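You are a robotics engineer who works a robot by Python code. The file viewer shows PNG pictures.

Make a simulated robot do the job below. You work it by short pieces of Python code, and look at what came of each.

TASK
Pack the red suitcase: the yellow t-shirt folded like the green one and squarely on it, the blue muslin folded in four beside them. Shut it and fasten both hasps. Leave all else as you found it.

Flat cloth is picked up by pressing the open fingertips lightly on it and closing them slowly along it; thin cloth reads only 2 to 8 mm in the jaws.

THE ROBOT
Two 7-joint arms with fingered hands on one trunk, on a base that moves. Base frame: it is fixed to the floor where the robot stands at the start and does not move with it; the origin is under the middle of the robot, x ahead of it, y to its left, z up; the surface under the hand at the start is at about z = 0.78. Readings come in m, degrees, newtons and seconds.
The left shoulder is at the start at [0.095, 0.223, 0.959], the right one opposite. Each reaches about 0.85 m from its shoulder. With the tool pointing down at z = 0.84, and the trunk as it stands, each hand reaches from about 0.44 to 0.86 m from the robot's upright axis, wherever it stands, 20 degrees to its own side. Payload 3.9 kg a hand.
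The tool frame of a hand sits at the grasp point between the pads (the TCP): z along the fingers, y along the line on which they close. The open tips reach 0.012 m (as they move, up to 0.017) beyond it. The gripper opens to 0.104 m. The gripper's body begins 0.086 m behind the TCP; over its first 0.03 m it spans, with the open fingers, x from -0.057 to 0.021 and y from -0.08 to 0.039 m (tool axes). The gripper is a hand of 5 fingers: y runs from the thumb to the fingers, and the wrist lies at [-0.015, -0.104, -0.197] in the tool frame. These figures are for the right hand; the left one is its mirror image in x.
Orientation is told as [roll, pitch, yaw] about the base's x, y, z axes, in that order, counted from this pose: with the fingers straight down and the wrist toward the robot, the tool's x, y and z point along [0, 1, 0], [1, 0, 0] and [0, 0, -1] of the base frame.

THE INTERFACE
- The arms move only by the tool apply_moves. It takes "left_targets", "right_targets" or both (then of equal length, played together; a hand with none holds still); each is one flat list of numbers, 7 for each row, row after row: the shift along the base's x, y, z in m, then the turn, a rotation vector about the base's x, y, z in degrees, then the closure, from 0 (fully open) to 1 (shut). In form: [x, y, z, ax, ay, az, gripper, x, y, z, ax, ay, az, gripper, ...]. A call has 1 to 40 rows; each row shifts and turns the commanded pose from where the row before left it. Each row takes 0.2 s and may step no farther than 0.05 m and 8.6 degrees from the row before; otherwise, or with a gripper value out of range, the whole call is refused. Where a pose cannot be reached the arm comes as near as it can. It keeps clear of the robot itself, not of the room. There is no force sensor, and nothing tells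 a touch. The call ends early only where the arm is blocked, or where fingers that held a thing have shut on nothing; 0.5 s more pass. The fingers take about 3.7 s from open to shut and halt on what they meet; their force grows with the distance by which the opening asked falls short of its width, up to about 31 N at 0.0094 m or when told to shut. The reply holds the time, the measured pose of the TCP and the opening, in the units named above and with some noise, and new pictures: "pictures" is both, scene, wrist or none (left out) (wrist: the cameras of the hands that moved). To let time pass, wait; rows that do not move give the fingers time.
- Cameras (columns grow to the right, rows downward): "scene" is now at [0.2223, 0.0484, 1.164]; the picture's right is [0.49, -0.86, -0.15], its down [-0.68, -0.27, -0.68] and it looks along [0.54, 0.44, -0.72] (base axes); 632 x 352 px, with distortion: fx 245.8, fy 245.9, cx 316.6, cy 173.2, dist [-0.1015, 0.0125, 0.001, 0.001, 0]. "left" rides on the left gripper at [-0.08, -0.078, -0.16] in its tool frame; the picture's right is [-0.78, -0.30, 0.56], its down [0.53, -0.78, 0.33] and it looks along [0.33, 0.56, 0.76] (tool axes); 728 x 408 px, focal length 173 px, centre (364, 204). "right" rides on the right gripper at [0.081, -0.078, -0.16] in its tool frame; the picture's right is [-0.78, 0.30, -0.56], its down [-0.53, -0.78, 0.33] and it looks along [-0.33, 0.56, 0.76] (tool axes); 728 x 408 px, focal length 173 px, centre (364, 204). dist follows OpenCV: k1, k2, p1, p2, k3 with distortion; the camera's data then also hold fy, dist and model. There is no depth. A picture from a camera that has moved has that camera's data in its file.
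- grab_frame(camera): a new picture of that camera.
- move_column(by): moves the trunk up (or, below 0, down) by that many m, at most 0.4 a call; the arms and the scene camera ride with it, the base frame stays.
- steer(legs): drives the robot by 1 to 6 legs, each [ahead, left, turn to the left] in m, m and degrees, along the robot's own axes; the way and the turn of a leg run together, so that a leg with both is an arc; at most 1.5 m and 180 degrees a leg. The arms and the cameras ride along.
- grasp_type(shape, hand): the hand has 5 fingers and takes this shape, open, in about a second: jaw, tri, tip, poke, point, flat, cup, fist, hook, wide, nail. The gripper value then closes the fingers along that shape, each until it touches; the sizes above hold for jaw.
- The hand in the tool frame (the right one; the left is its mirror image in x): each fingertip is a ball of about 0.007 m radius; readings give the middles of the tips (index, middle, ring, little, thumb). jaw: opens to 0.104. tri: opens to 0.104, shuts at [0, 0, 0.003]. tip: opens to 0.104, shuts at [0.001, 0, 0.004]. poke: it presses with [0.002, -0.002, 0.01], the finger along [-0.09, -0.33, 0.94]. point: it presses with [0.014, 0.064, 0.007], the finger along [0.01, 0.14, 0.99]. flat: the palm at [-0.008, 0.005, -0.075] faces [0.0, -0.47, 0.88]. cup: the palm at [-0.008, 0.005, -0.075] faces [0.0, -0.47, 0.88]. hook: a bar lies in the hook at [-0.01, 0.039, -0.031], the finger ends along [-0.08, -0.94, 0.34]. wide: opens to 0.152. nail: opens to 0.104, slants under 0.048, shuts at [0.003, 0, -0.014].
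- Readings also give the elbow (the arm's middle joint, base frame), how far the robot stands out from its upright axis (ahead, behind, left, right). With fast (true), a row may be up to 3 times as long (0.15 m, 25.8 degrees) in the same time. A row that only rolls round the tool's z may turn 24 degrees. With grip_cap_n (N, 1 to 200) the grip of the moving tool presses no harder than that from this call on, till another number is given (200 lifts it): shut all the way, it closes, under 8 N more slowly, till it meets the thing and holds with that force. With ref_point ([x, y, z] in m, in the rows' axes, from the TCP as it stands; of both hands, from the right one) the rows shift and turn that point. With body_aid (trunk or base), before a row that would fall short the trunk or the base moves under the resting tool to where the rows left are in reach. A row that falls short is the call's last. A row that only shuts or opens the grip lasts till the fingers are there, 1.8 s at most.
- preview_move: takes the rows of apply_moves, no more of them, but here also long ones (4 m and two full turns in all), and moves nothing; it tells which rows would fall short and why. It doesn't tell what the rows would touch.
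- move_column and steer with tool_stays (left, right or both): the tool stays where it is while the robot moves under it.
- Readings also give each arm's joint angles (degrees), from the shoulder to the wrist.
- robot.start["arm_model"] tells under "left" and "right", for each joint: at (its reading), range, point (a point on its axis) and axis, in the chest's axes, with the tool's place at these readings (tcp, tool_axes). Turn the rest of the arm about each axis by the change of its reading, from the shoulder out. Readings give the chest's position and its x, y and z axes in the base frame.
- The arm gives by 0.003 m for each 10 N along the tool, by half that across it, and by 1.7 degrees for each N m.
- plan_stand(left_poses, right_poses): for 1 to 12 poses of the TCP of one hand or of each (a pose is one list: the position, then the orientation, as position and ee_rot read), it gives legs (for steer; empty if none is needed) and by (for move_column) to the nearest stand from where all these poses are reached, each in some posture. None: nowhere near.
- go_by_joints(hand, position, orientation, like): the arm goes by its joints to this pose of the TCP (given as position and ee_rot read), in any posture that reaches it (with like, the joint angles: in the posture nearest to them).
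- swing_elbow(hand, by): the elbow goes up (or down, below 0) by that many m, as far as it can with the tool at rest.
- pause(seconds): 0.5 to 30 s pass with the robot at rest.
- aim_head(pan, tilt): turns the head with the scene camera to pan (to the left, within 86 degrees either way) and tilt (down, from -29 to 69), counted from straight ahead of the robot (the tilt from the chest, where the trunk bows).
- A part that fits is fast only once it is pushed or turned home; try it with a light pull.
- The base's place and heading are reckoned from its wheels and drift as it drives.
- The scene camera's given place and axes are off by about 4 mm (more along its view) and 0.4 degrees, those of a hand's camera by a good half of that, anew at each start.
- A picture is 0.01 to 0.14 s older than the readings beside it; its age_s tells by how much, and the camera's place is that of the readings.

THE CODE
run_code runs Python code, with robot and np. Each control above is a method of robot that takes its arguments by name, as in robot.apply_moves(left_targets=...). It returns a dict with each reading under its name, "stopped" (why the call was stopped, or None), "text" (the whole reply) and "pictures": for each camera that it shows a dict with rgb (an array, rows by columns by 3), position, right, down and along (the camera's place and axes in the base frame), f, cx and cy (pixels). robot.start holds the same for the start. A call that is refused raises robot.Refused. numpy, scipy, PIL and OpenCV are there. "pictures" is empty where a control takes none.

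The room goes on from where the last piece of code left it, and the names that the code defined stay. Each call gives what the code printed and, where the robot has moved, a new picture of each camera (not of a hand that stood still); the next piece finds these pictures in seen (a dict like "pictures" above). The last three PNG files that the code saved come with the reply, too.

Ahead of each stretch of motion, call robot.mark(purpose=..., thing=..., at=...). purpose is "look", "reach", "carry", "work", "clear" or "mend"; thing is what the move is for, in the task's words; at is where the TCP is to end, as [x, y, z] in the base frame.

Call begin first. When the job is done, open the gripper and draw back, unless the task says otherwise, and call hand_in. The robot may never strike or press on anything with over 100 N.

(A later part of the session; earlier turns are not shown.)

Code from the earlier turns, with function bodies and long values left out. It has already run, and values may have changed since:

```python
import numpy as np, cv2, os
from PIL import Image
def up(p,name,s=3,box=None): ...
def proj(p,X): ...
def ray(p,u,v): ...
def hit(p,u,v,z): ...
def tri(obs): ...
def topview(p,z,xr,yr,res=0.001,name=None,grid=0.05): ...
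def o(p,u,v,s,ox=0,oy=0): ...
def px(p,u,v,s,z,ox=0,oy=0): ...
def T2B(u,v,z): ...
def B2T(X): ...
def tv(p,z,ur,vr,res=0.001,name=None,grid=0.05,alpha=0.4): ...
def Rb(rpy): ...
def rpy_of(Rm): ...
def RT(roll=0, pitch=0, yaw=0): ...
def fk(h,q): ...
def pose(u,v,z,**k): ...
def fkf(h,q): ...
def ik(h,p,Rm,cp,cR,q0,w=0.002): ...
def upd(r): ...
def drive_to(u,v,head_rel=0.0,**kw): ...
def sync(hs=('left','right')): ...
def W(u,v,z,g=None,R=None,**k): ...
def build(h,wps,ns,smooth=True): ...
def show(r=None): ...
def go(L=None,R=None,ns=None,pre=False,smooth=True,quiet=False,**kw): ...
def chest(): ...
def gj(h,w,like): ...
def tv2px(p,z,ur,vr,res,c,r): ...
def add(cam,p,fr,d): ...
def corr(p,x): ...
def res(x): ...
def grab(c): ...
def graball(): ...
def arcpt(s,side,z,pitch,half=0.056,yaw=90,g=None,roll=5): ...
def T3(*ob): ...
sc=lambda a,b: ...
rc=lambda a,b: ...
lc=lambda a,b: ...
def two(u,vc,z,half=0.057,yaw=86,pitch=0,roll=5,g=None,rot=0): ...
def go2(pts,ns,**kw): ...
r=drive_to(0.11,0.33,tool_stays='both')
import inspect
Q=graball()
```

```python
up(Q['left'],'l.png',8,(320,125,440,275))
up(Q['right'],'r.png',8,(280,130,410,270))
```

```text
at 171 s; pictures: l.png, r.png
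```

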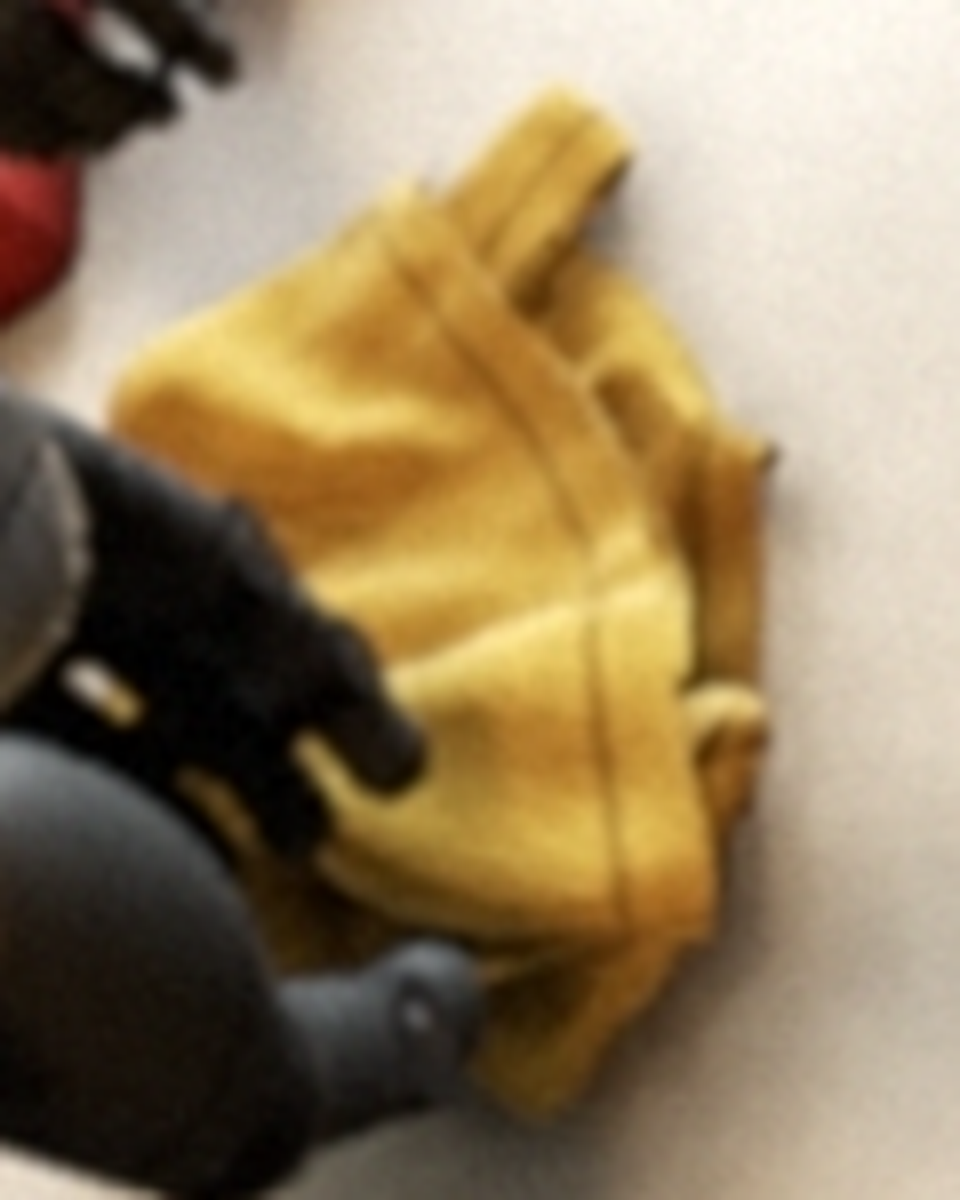

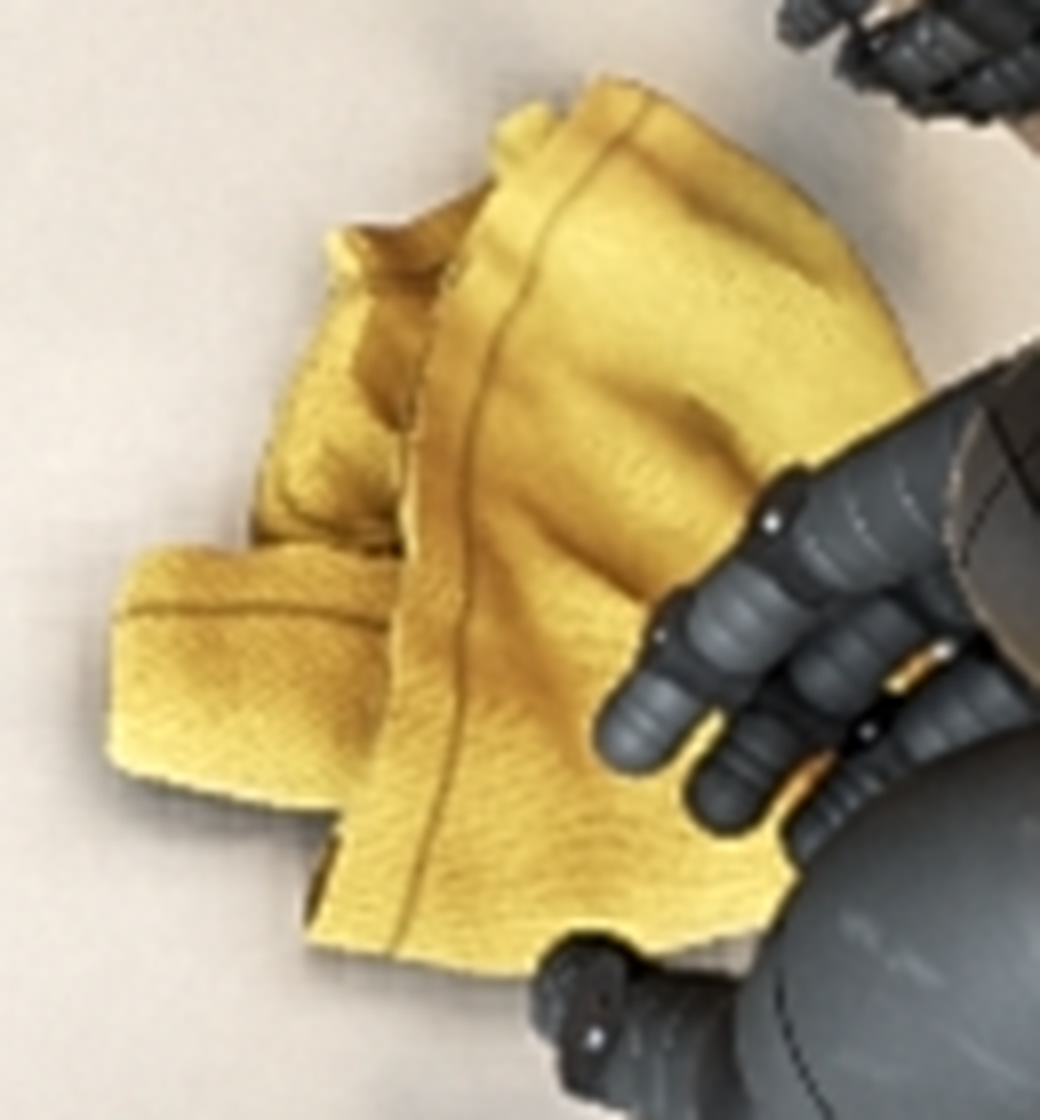

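```python
L=lambda x,y:o(Q['left'],x,y,8,320,125)
Rr=lambda x,y:o(Q['right'],x,y,8,280,130)
S=lambda x,y:o(Q['scene'],x,y,6,260,110)
print('Lhem',T3(L(708,938),Rr(605,80),S(108,440)))
print('Lhem stitch',T3(L(625,930),Rr(652,95),S(110,405)))
print('Rhem',T3(L(410,178),Rr(312,940),S(692,355)))
print('Rhem stitch',T3(L(375,228),Rr(395,952),S(672,318)))
print('Lshoulder',T3(L(545,1112),S(70,370)))
print('sleeve a',T3(L(560,88),Rr(112,760),S(698,445)))
print('sleeve b',T3(L(635,150),Rr(128,555),S(620,487)))
for pt in [(480,935),(400,915),(330,860)]:
    for z in (0.795,0.805):
        print(pt,z,np.round(B2T(hit(Q['left'],pt[0]/8+320,pt[1]/8+125,z)),4))
for pt in [(500,975),(700,945),(780,925),(340,815)]:
    for z in (0.785,0.795):
        print(pt,z,np.round(B2T(hit(Q['right'],pt[0]/8+280,pt[1]/8+130,z)),4))
```

```text
Lhem (array([0.5  , 0.422, 0.801]), [1.5, 0.8, 0.8])
Lhem stitch (array([0.511, 0.421, 0.809]), [1.2, 0.6, 0.5])
Rhem (array([0.548, 0.194, 0.787]), [0.4, 0.6, 0.7])
Rhem stitch (array([0.564, 0.201, 0.785]), [0.5, 0.4, 0.6])
Lshoulder (array([0.544, 0.442, 0.782]), [0.6, 0.3])
sleeve a (array([0.503, 0.199, 0.792]), [0.8, 1.3, 0.2])
sleeve b (array([0.486, 0.231, 0.791]), [0.6, 0.7, 0.7])
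(480, 935) 0.795 [0.5462 0.4117 0.795 ]
(480, 935) 0.805 [0.5407 0.4155 0.805 ]
(400, 915) 0.795 [0.5635 0.4036 0.795 ]
(400, 915) 0.805 [0.5573 0.4077 0.805 ]
(330, 860) 0.795 [0.5796 0.3877 0.795 ]
(330, 860) 0.805 [0.5727 0.3926 0.805 ]
(500, 975) 0.785 [0.5847 0.209  0.785 ]
(500, 975) 0.795 [0.5808 0.2043 0.795 ]
(700, 945) 0.785 [0.6222 0.2391 0.785 ]
(700, 945) 0.795 [0.6167 0.233  0.795 ]
(780, 925) 0.785 [0.6391 0.2548 0.785 ]
(780, 925) 0.795 [0.6329 0.2481 0.795 ]
(340, 815) 0.785 [0.5433 0.2172 0.785 ]
(340, 815) 0.795 [0.5413 0.2121 0.795 ]
at 171 s; pictures: none, as the robot has not moved
```

```python
robot.mark(purpose="reach",thing="yellow t-shirt hem corners",at=list(T2B(0.567,0.203,0.7925)))
kl=dict(yaw=-76,roll=-8); kr=dict(yaw=96,roll=5)
r=go([W(0.520,0.423,0.8035,0.8,**kl)],[W(0.567,0.203,0.7925,0.8,**kr)],[4],quiet=True)
r=go([W(0.521,0.418,0.8035,1.0,**kl),W(0.521,0.418,0.8035,1.0,**kl)],[W(0.566,0.210,0.7925,1.0,**kr),W(0.566,0.210,0.7925,1.0,**kr)],[7,2],grip_cap_n=9)
robot.mark(purpose="work",thing="yellow t-shirt (lay out)",at=list(T2B(0.56,0.20,0.85)))
r=go([W(0.53,0.425,0.855,1.0,**kl)],[W(0.56,0.203,0.85,1.0,**kr)],[4])
Q=graball()
up(Q['scene'],'s.png',5,(240,90,420,220))
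up(Q['left'],'l.png',5,(290,110,470,300))
up(Q['right'],'r.png',5,(260,110,440,300))
```

```text
t 175.3
l pos [0.5213 0.418  0.8037] err [ 0.3 -0.   0.2] rot err 0.3 gap 0.0055 g 1.00 elbow [0.37 0.81 1.07] q [93, 53, -105, 116, 96, -32, -21]
   tips [[0.5172, 0.4107, 0.8021], [0.5333, 0.4139, 0.8026], [0.5494, 0.4209, 0.8037], [0.5203, 0.4207, 0.8035]]
r pos [0.5658 0.2101 0.7939] err [-0.2  0.1  1.4] rot err 0.2 gap 0.0044 g 1.00 elbow [ 0.39 -0.12  1.05] q [88, 49, -96, 97, 119, -52, -62]
   tips [[0.5588, 0.2184, 0.7914], [0.5757, 0.2183, 0.7912], [0.5919, 0.2173, 0.7927], [0.5661, 0.2058, 0.7924]]
STOPPED: stopped in row 4 (left hand): the held thing left the tool; the commanded pose is now the measured one
time: 176.6
left_position: [0.3781, 0.5649, 0.8554]
left_ee_rot: [-1.7, -7.7, -58.4]
left_finger_gap: 0.0
left_shape: jaw
left_fingertips: [[-0.006, 0.0053, 0.0038], [0.0113, 0.0047, 0.0029], [0.0282, 0.0042, 0.0014], [0.0427, 0.0057, -0.0125], [0.0001, -0.0035, 0.0019]]
left_joint angles: [97.9, 54.5, -101.0, 116.8, 103.2, -38.2, -22.3]
left_elbow: [0.102, 0.883, 1.088]
right_position: [0.4726, 0.3616, 0.8501]
right_ee_rot: [-0.4, -4.8, 113.4]
right_finger_gap: 0.004
right_shape: jaw
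right_fingertips: [[0.0061, 0.0087, 0.0032], [-0.0099, 0.0068, 0.0028], [-0.0267, 0.0044, 0.0018], [-0.0428, 0
t 176.6
l pos [0.5305 0.4251 0.8554] err [0.5 0.1 0.4] rot err 0.3 gap 0.0 g 1.00 elbow [0.36 0.81 1.09] q [98, 54, -101, 117, 103, -38, -22]
   tips [[0.5259, 0.418, 0.8525], [0.5426, 0.4229, 0.8528], [0.5589, 0.4276, 0.8537], [0.5297, 0.4282, 0.853]]
r pos [0.5595 0.2028 0.8501] err [-0.5 -0.2  0.1] rot err 0.2 gap 0.004 g 1.00 elbow [ 0.38 -0.13  1.07] q [92, 52, -93, 101, 120, -57, -58]
   tips [[0.5525, 0.211, 0.8476], [0.5686, 0.2107, 0.8479], [0.5856, 0.21, 0.8489], [0.5595, 0.199, 0.8491]]
at 177 s; pictures: scene, right, left, s.png, l.png, r.png
```

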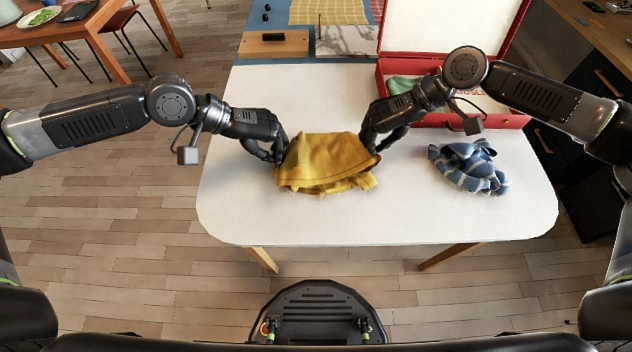

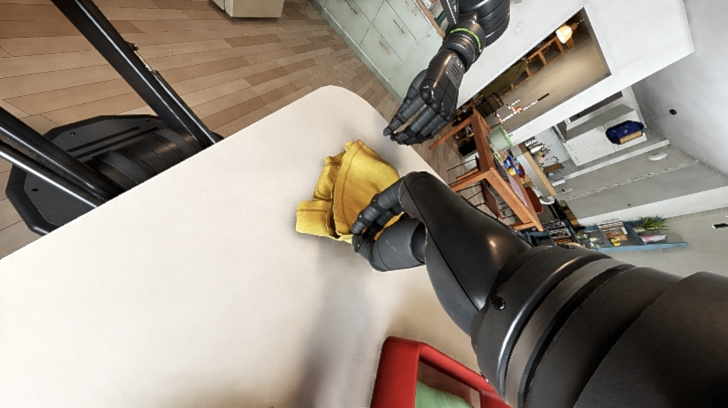

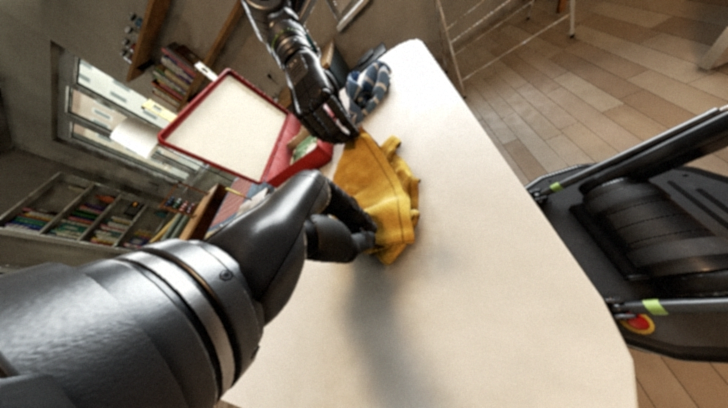

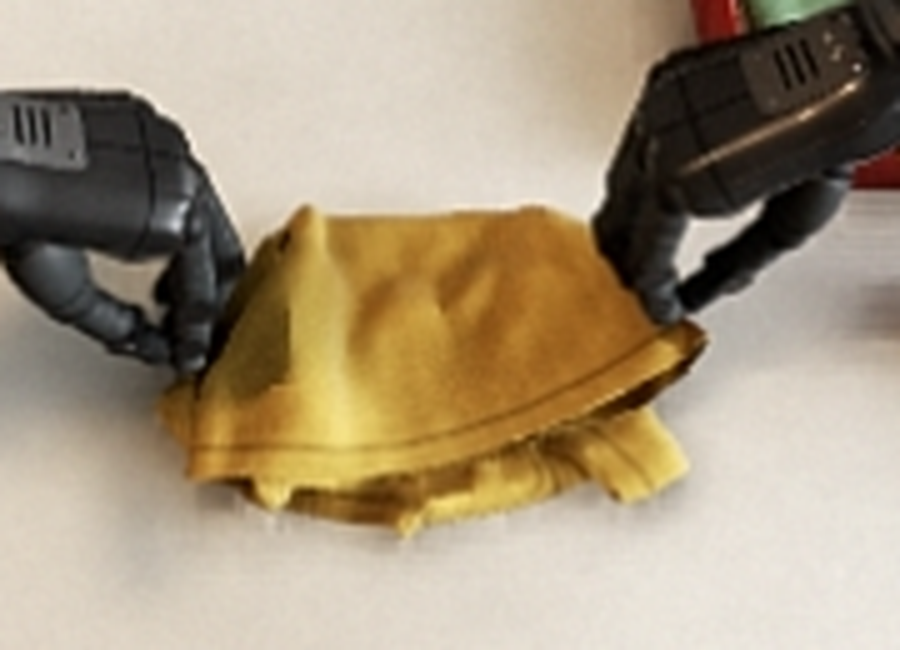

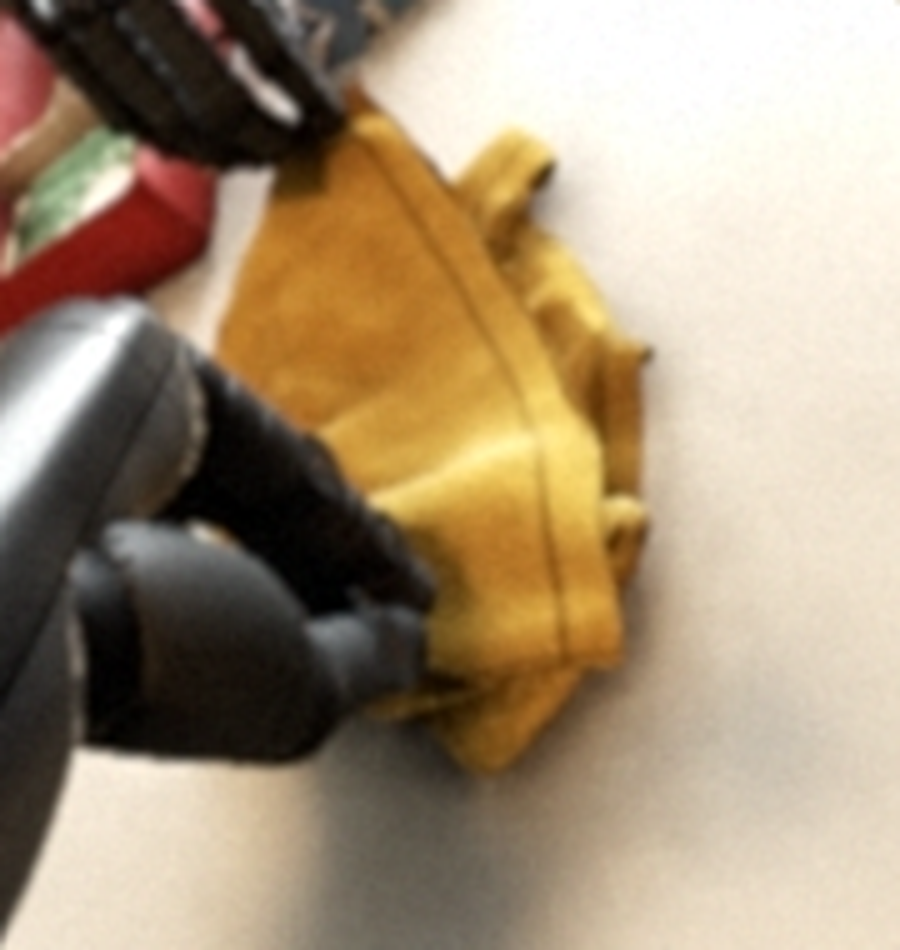

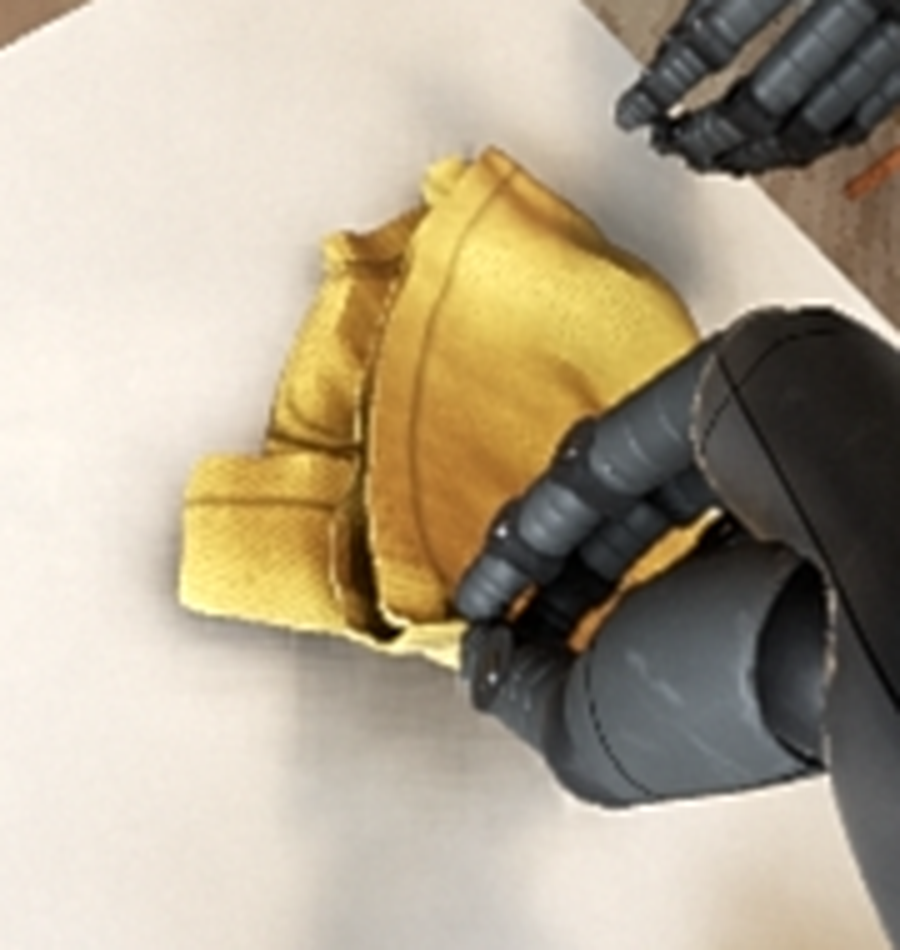

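```python
sync()
show()
Q=graball()
L=lambda x,y:o(Q['left'],x,y,5,290,110)
Rr=lambda x,y:o(Q['right'],x,y,5,260,110)
S=lambda x,y:o(Q['scene'],x,y,5,240,90)
print('Lhem',T3(L(618,665),Rr(490,147),S(190,478)))
print('Lhem stitch',T3(L(562,660),Rr(518,168),S(192,447)))
print('Lshoulder',T3(L(487,772),S(155,402)))
for pt in [(500,672),(440,680),(580,670),(370,715)]:
    for z in (0.785,0.795,0.805):
        print(pt,z,np.round(B2T(hit(Q['left'],pt[0]/5+290,pt[1]/5+110,z)),4))
up(Q['left'],'l.png',10,(350,200,430,280))
```

```text
l pos [0.5305 0.4251 0.8554] err [0. 0. 0.] rot err 0.0 gap 0.0 g 1.00 elbow [0.36 0.81 1.09] q [98, 54, -101, 117, 103, -38, -22]
   tips [[0.5259, 0.418, 0.8525], [0.5426, 0.4229, 0.8528], [0.5589, 0.4276, 0.8537], [0.5297, 0.4282, 0.853]]
r pos [0.5595 0.2028 0.8501] err [0. 0. 0.] rot err 0.0 gap 0.004 g 1.00 elbow [ 0.38 -0.13  1.07] q [92, 52, -93, 101, 120, -57, -58]
   tips [[0.5525, 0.211, 0.8476], [0.5686, 0.2107, 0.8479], [0.5856, 0.21, 0.8489], [0.5595, 0.199, 0.8491]]
Lhem (array([0.499, 0.423, 0.794]), [1.7, 0.7, 1.0])
Lhem stitch (array([0.512, 0.422, 0.799]), [0.9, 0.4, 0.3])
Lshoulder (array([0.544, 0.443, 0.786]), [0.2, 0.1])
(500, 672) 0.785 [0.5369 0.4163 0.785 ]
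(500, 672) 0.795 [0.5322 0.4203 0.795 ]
(500, 672) 0.805 [0.5275 0.4243 0.805 ]
(440, 680) 0.785 [0.5569 0.4142 0.785 ]
(440, 680) 0.795 [0.5513 0.4183 0.795 ]
(440, 680) 0.805 [0.5456 0.4225 0.805 ]
(580, 670) 0.785 [0.5131 0.4212 0.785 ]
(580, 670) 0.795 [0.5094 0.425  0.795 ]
(580, 670) 0.805 [0.5058 0.4288 0.805 ]
(370, 715) 0.785 [0.5826 0.4198 0.785 ]
(370, 715) 0.795 [0.5758 0.4236 0.795 ]
(370, 715) 0.805 [0.569  0.4275 0.805 ]
at 177 s; pictures: l.png
```

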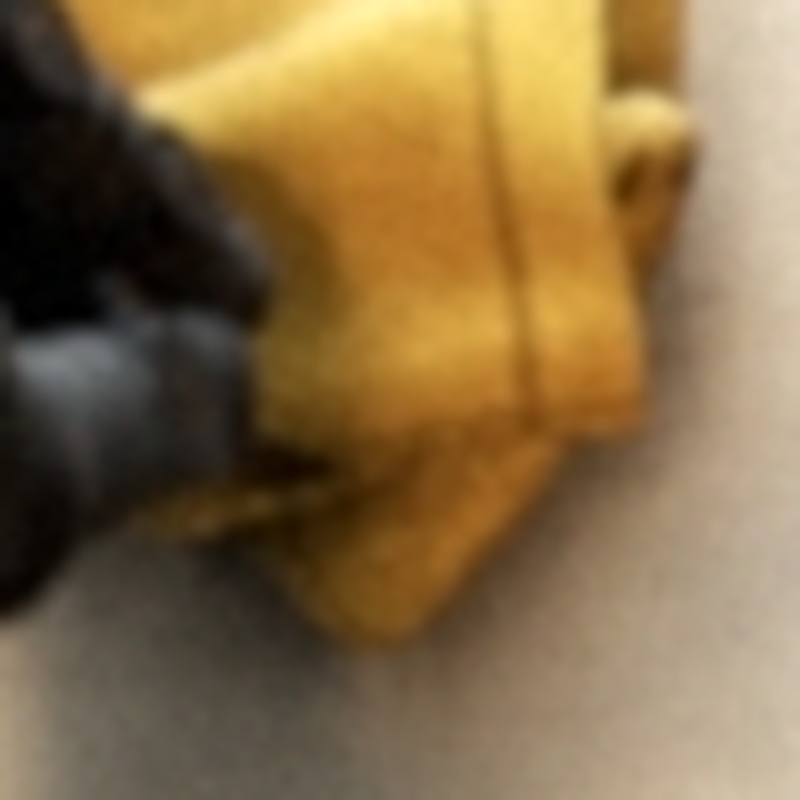

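```python
robot.mark(purpose="mend",thing="yellow t-shirt left hem corner",at=list(T2B(0.513,0.416,0.797)))
kl=dict(yaw=-82,roll=-8)
r=go([W(0.516,0.418,0.835,0.76,**kl),W(0.513,0.416,0.797,0.76,**kl)],None,[4,3],quiet=True)
r=go([W(0.514,0.409,0.797,1.0,**kl),W(0.514,0.409,0.797,1.0,**kl)],None,[8,2],grip_cap_n=9)
robot.mark(purpose="work",thing="yellow t-shirt (lay out)",at=list(T2B(0.535,0.42,0.855)))
r=go([W(0.535,0.42,0.855,1.0,**kl)],None,[4])
Q=graball()
up(Q['scene'],'s.png',5,(240,90,420,220))
up(Q['left'],'l.png',5,(290,110,470,300))
```

```text
t 182.2
l pos [0.5144 0.4099 0.7974] err [0.4 0.9 0.4] rot err 0.3 gap 0.0059 g 1.00 elbow [0.37 0.8  1.06] q [90, 51, -103, 115, 100, -34, -30]
   tips [[0.5106, 0.3992, 0.7946], [0.5261, 0.4023, 0.7962], [0.5429, 0.4076, 0.797], [0.5134, 0.416, 0.796]]
r pos [0.5596 0.2027 0.8498] err [ 0.1 -0.  -0.3] rot err 0.1 gap 0.004 g 1.00 elbow [ 0.38 -0.13  1.07] q [92, 52, -93, 101, 120, -57, -58]
   tips [[0.5526, 0.211, 0.8473], [0.5687, 0.2107, 0.8477], [0.5857, 0.21, 0.8486], [0.5595, 0.199, 0.8488]]
t 183.4
l pos [0.535  0.4211 0.8545] err [-0.   1.1 -0.5] rot err 0.3 gap 0.0059 g 1.00 elbow [0.37 0.8  1.08] q [96, 53, -99, 113, 109, -42, -32]
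   tips [[0.5312, 0.4104, 0.8517], [0.5468, 0.4135, 0.8533], [0.5635, 0.4198, 0.8539], [0.5341, 0.4257, 0.8529]]
r pos [0.5596 0.2028 0.8499] err [ 0.1  0.1 -0.2] rot err 0.1 gap 0.004 g 1.00 elbow [ 0.38 -0.13  1.07] q [92, 52, -93, 101, 120, -57, -58]
   tips [[0.5526, 0.2111, 0.8474], [0.5687, 0.2108, 0.8478], [0.5857, 0.2101, 0.8487], [0.5596, 0.1991, 0.8489]]
at 184 s; pictures: scene, left, s.png, l.png
```

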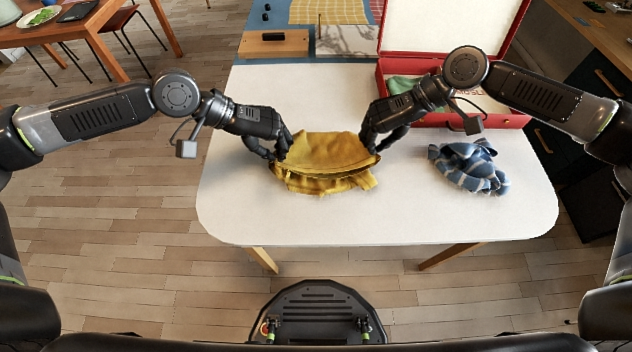

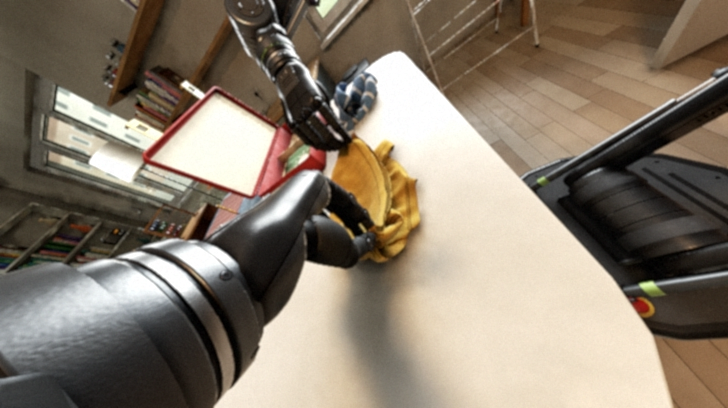

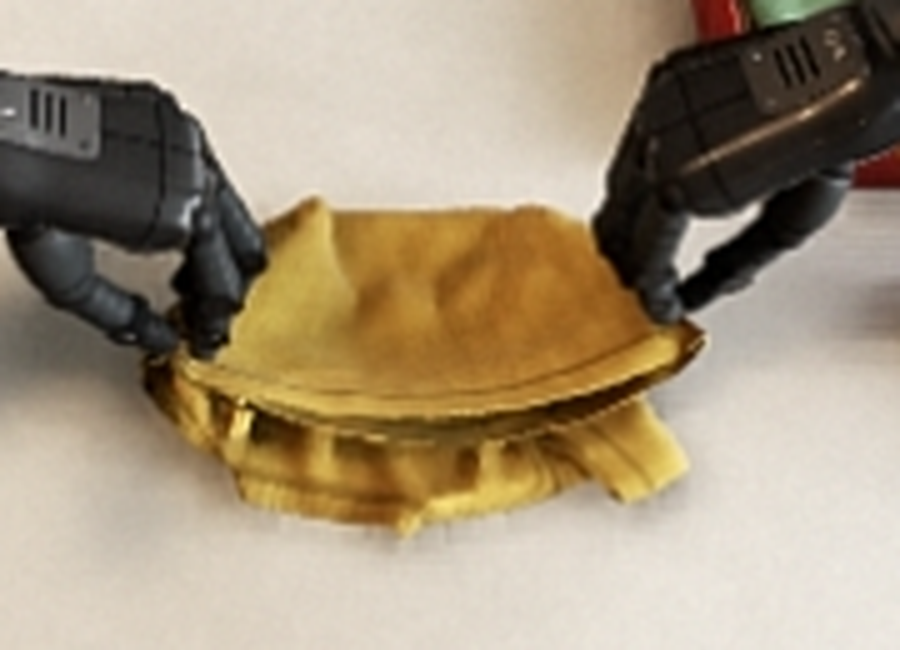

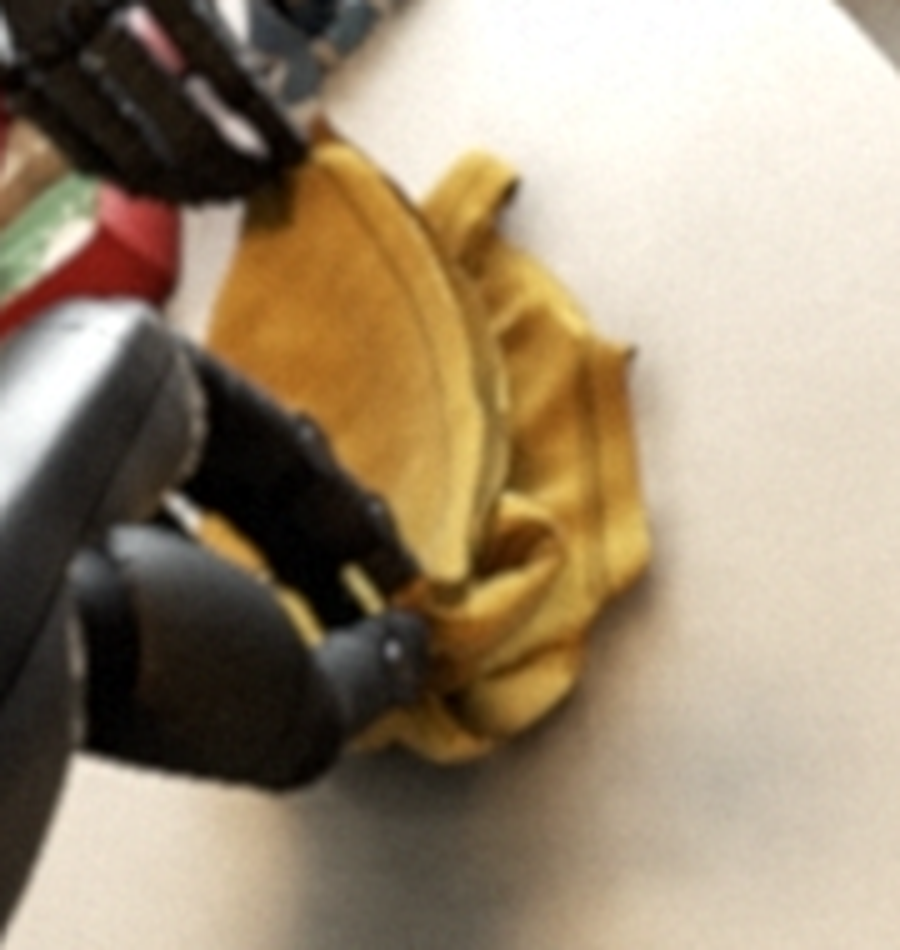

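```python
r=go([W(0.55,0.432,0.94,1.0,yaw=-82,roll=-5)],[W(0.55,0.204,0.94,1.0,yaw=88,roll=5)],[4])
Q=graball()
up(Q['scene'],'s.png',4,(220,60,440,230))
up(Q['left'],'l.png',4,(270,100,500,330))
up(Q['right'],'r.png',4,(230,80,460,310))
```

```text
t 185.8
l pos [0.5509 0.4327 0.9393] err [ 0.9  0.7 -0.7] rot err 0.1 gap 0.0059 g 1.00 elbow [0.37 0.8  1.12] q [106, 52, -94, 110, 117, -54, -30]
   tips [[0.5471, 0.4221, 0.9359], [0.5625, 0.4263, 0.9367], [0.5794, 0.4313, 0.9387], [0.55, 0.4373, 0.9379]]
r pos [0.551  0.2048 0.9401] err [1.  0.8 0.1] rot err 0.3 gap 0.004 g 1.00 elbow [ 0.36 -0.14  1.11] q [103, 54, -90, 107, 121, -60, -42]
   tips [[0.5451, 0.2139, 0.9377], [0.5611, 0.2115, 0.9379], [0.5778, 0.2085, 0.9386], [0.5505, 0.2011, 0.9391]]
at 186 s; pictures: scene, right, left, s.png, l.png, r.png
```

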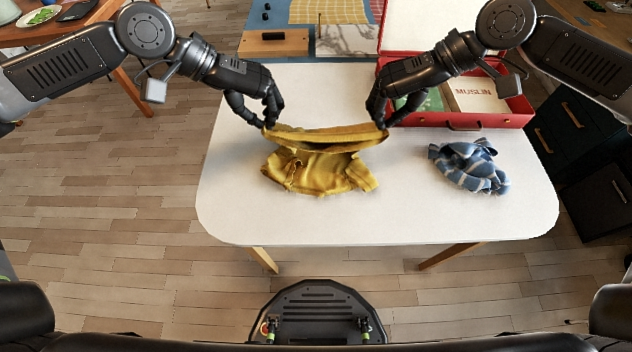

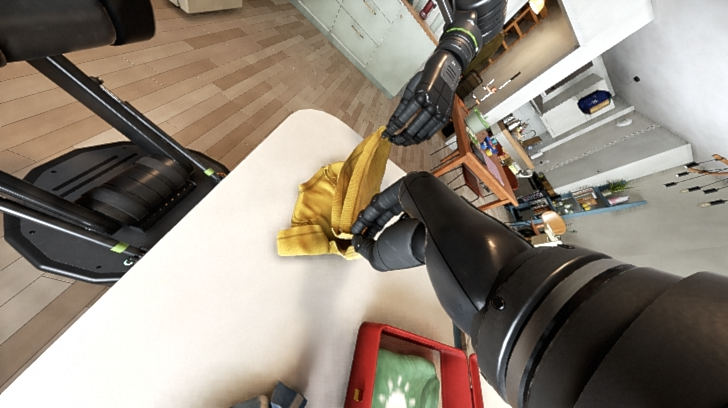

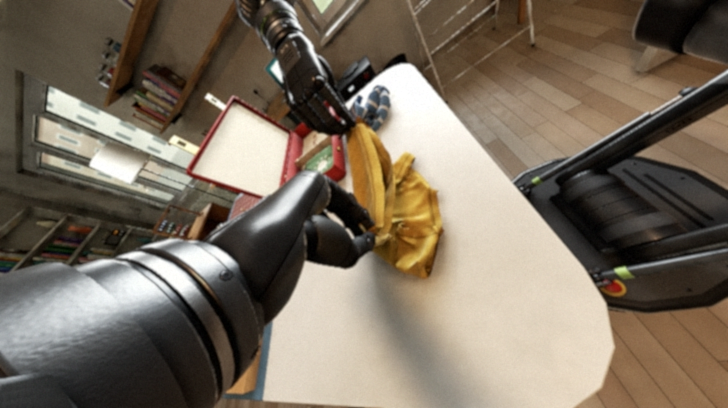

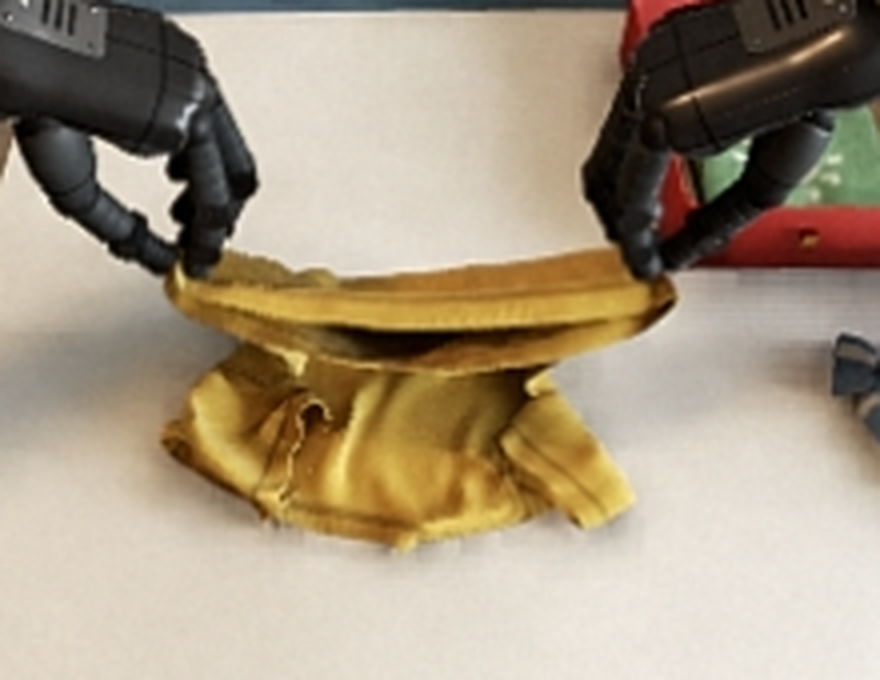

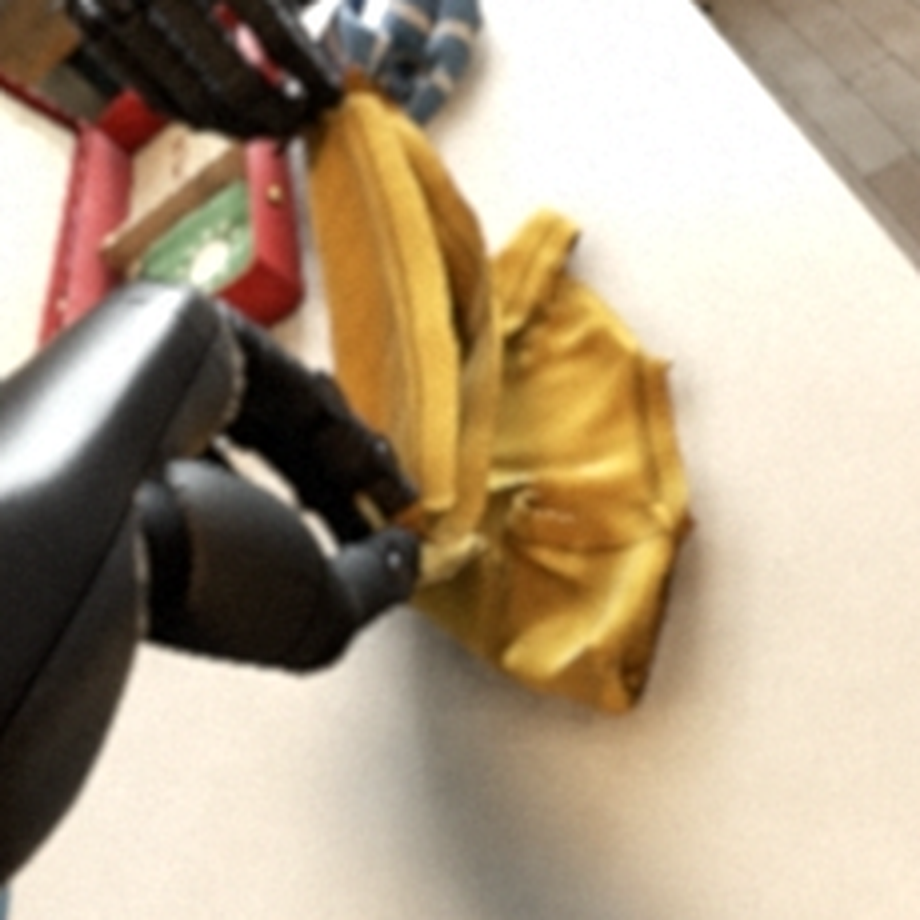

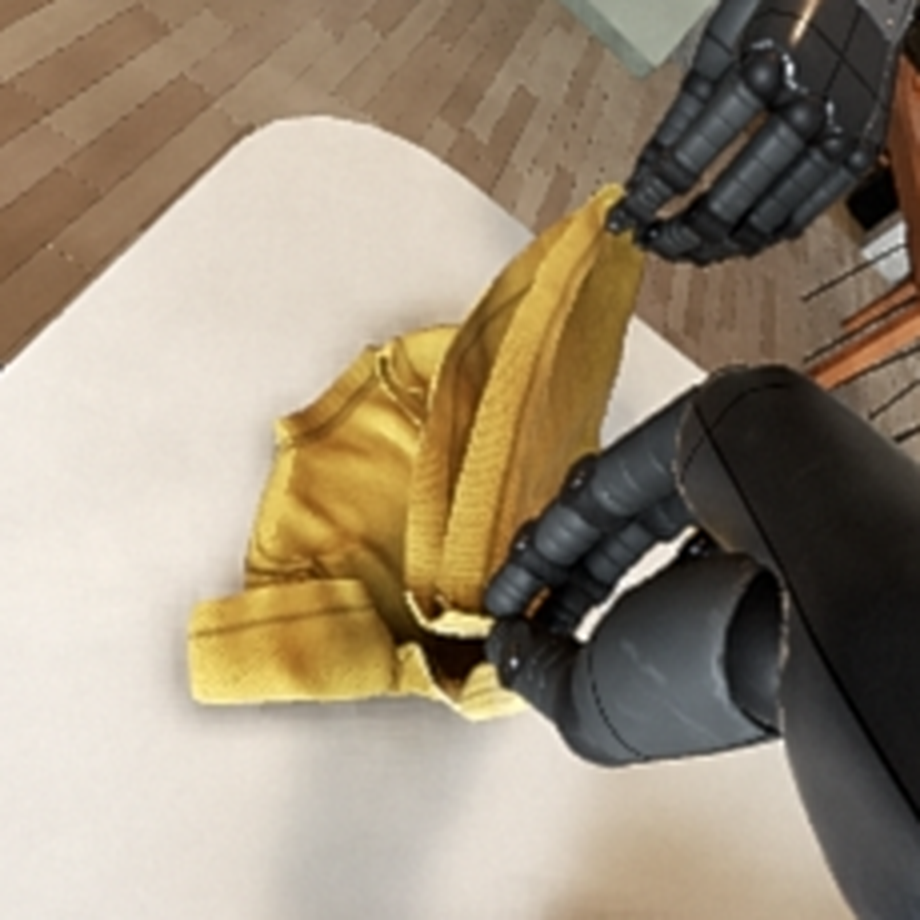

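```python
for j in robot.start['arm_model']['right']['joints'] if 'joints' in robot.start['arm_model']['right'] else []:
    print(j['range'])
print(robot.start['arm_model']['right'].keys() if isinstance(robot.start['arm_model']['right'],dict) else type(robot.start['arm_model']['right']))
pts=[two(0.50,0.325,1.06,half=0.118,yaw=80,roll=20,g=1.0),two(0.42,0.33,1.165,half=0.119,yaw=75,roll=35,g=1.0)]
print(pts[0])
r=go2(pts,[5,5],pre=True)
print(r['text'][:900])
```

```text
dict_keys(['at', 'range', 'point', 'axis', 'slides', 'tcp', 'tool_axes'])
[(array([0.34364581, 0.57284951, 1.06      ]), array([[ 0.8901599 ,  0.44388934,  0.10284744],
       [ 0.45176104, -0.83036846, -0.32619041],
       [-0.05939117,  0.33682409, -0.93969262]]), 1.0), (array([0.41461237, 0.34777231, 1.06      ]), array([[-0.98829579, -0.11266692, -0.10284744],
       [-0.14051377,  0.93480249,  0.32619041],
       [ 0.05939117,  0.33682409, -0.93969262]]), 1.0)]
left rows 10 max step 0.027 m 3.2 deg
right rows 10 max step 0.027 m 3.4 deg
every row is in reach
left fingertips at the last pose, as now bent (base frame): [[0.266, 0.544, 1.167], [0.28, 0.554, 1.165], [0.293, 0.565, 1.162], [0.304, 0.579, 1.171], [0.264, 0.558, 1.161]]
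right fingertips at the last pose, as now bent (base frame): [[0.331, 0.336, 1.168], [0.347, 0.337, 1.165], [0.364, 0.335, 1.162], [0.382, 0.33, 1.171], [0.336, 0.326, 1.162]]
every row is in reach
left fingertips at the last pose, as now bent (base frame): [[0.266, 0.544, 1.167], [0.28, 0.554, 1.165], [0.293, 0.565, 1.162], [0.304, 0.579, 1.171], [0.264, 0.558, 1.161]]
right fingertips at the last pose, as now bent (base frame): [[0.331, 0.336, 1.168], [0.347, 0.337, 1.165], [0.364, 0.335, 1.162], [0.382, 0.33, 1.171], [0.336, 0.326, 1.162]]
at 186 s; pictures: scene
```

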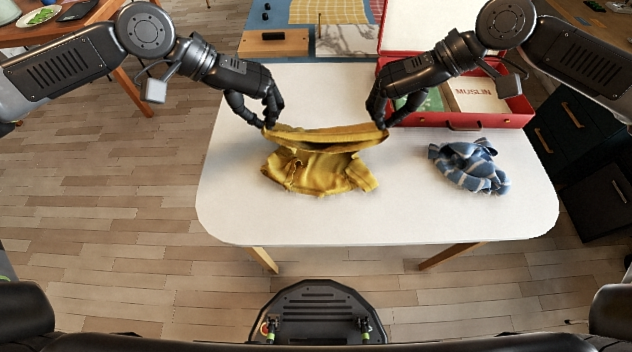

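```python
robot.mark(purpose="work",thing="yellow t-shirt (let it hang out)",at=list(T2B(0.42,0.21,1.165)))
r=go2(pts,[5,6])
Q=graball()
up(Q['scene'],'s.png',2)
up(Q['left'],'l.png',4,(270,80,540,330))
up(Q['right'],'r.png',4,(190,80,460,330))
```

```text
t 188.9
l pos [0.4202 0.4503 1.1645] err [ 0.2  1.3 -0.5] rot err 0.2 gap 0.0059 g 1.00 elbow [0.25 0.87 1.13] q [114, 75, -70, 126, 146, -49, -18]
   tips [[0.4176, 0.4391, 1.1671], [0.433, 0.4455, 1.1657], [0.4486, 0.4516, 1.1627], [0.4187, 0.4535, 1.161]]
r pos [0.4204 0.212  1.1647] err [ 0.4  1.  -0.3] rot err 0.1 gap 0.004 g 1.00 elbow [ 0.25 -0.2   1.13] q [113, 76, -70, 126, 146, -50, -18]
   tips [[0.4168, 0.222, 1.1678], [0.4317, 0.2169, 1.1647], [0.4473, 0.2108, 1.1617], [0.4195, 0.2094, 1.1617]]
at 189 s; pictures: scene, right, left, s.png, l.png, r.png
```

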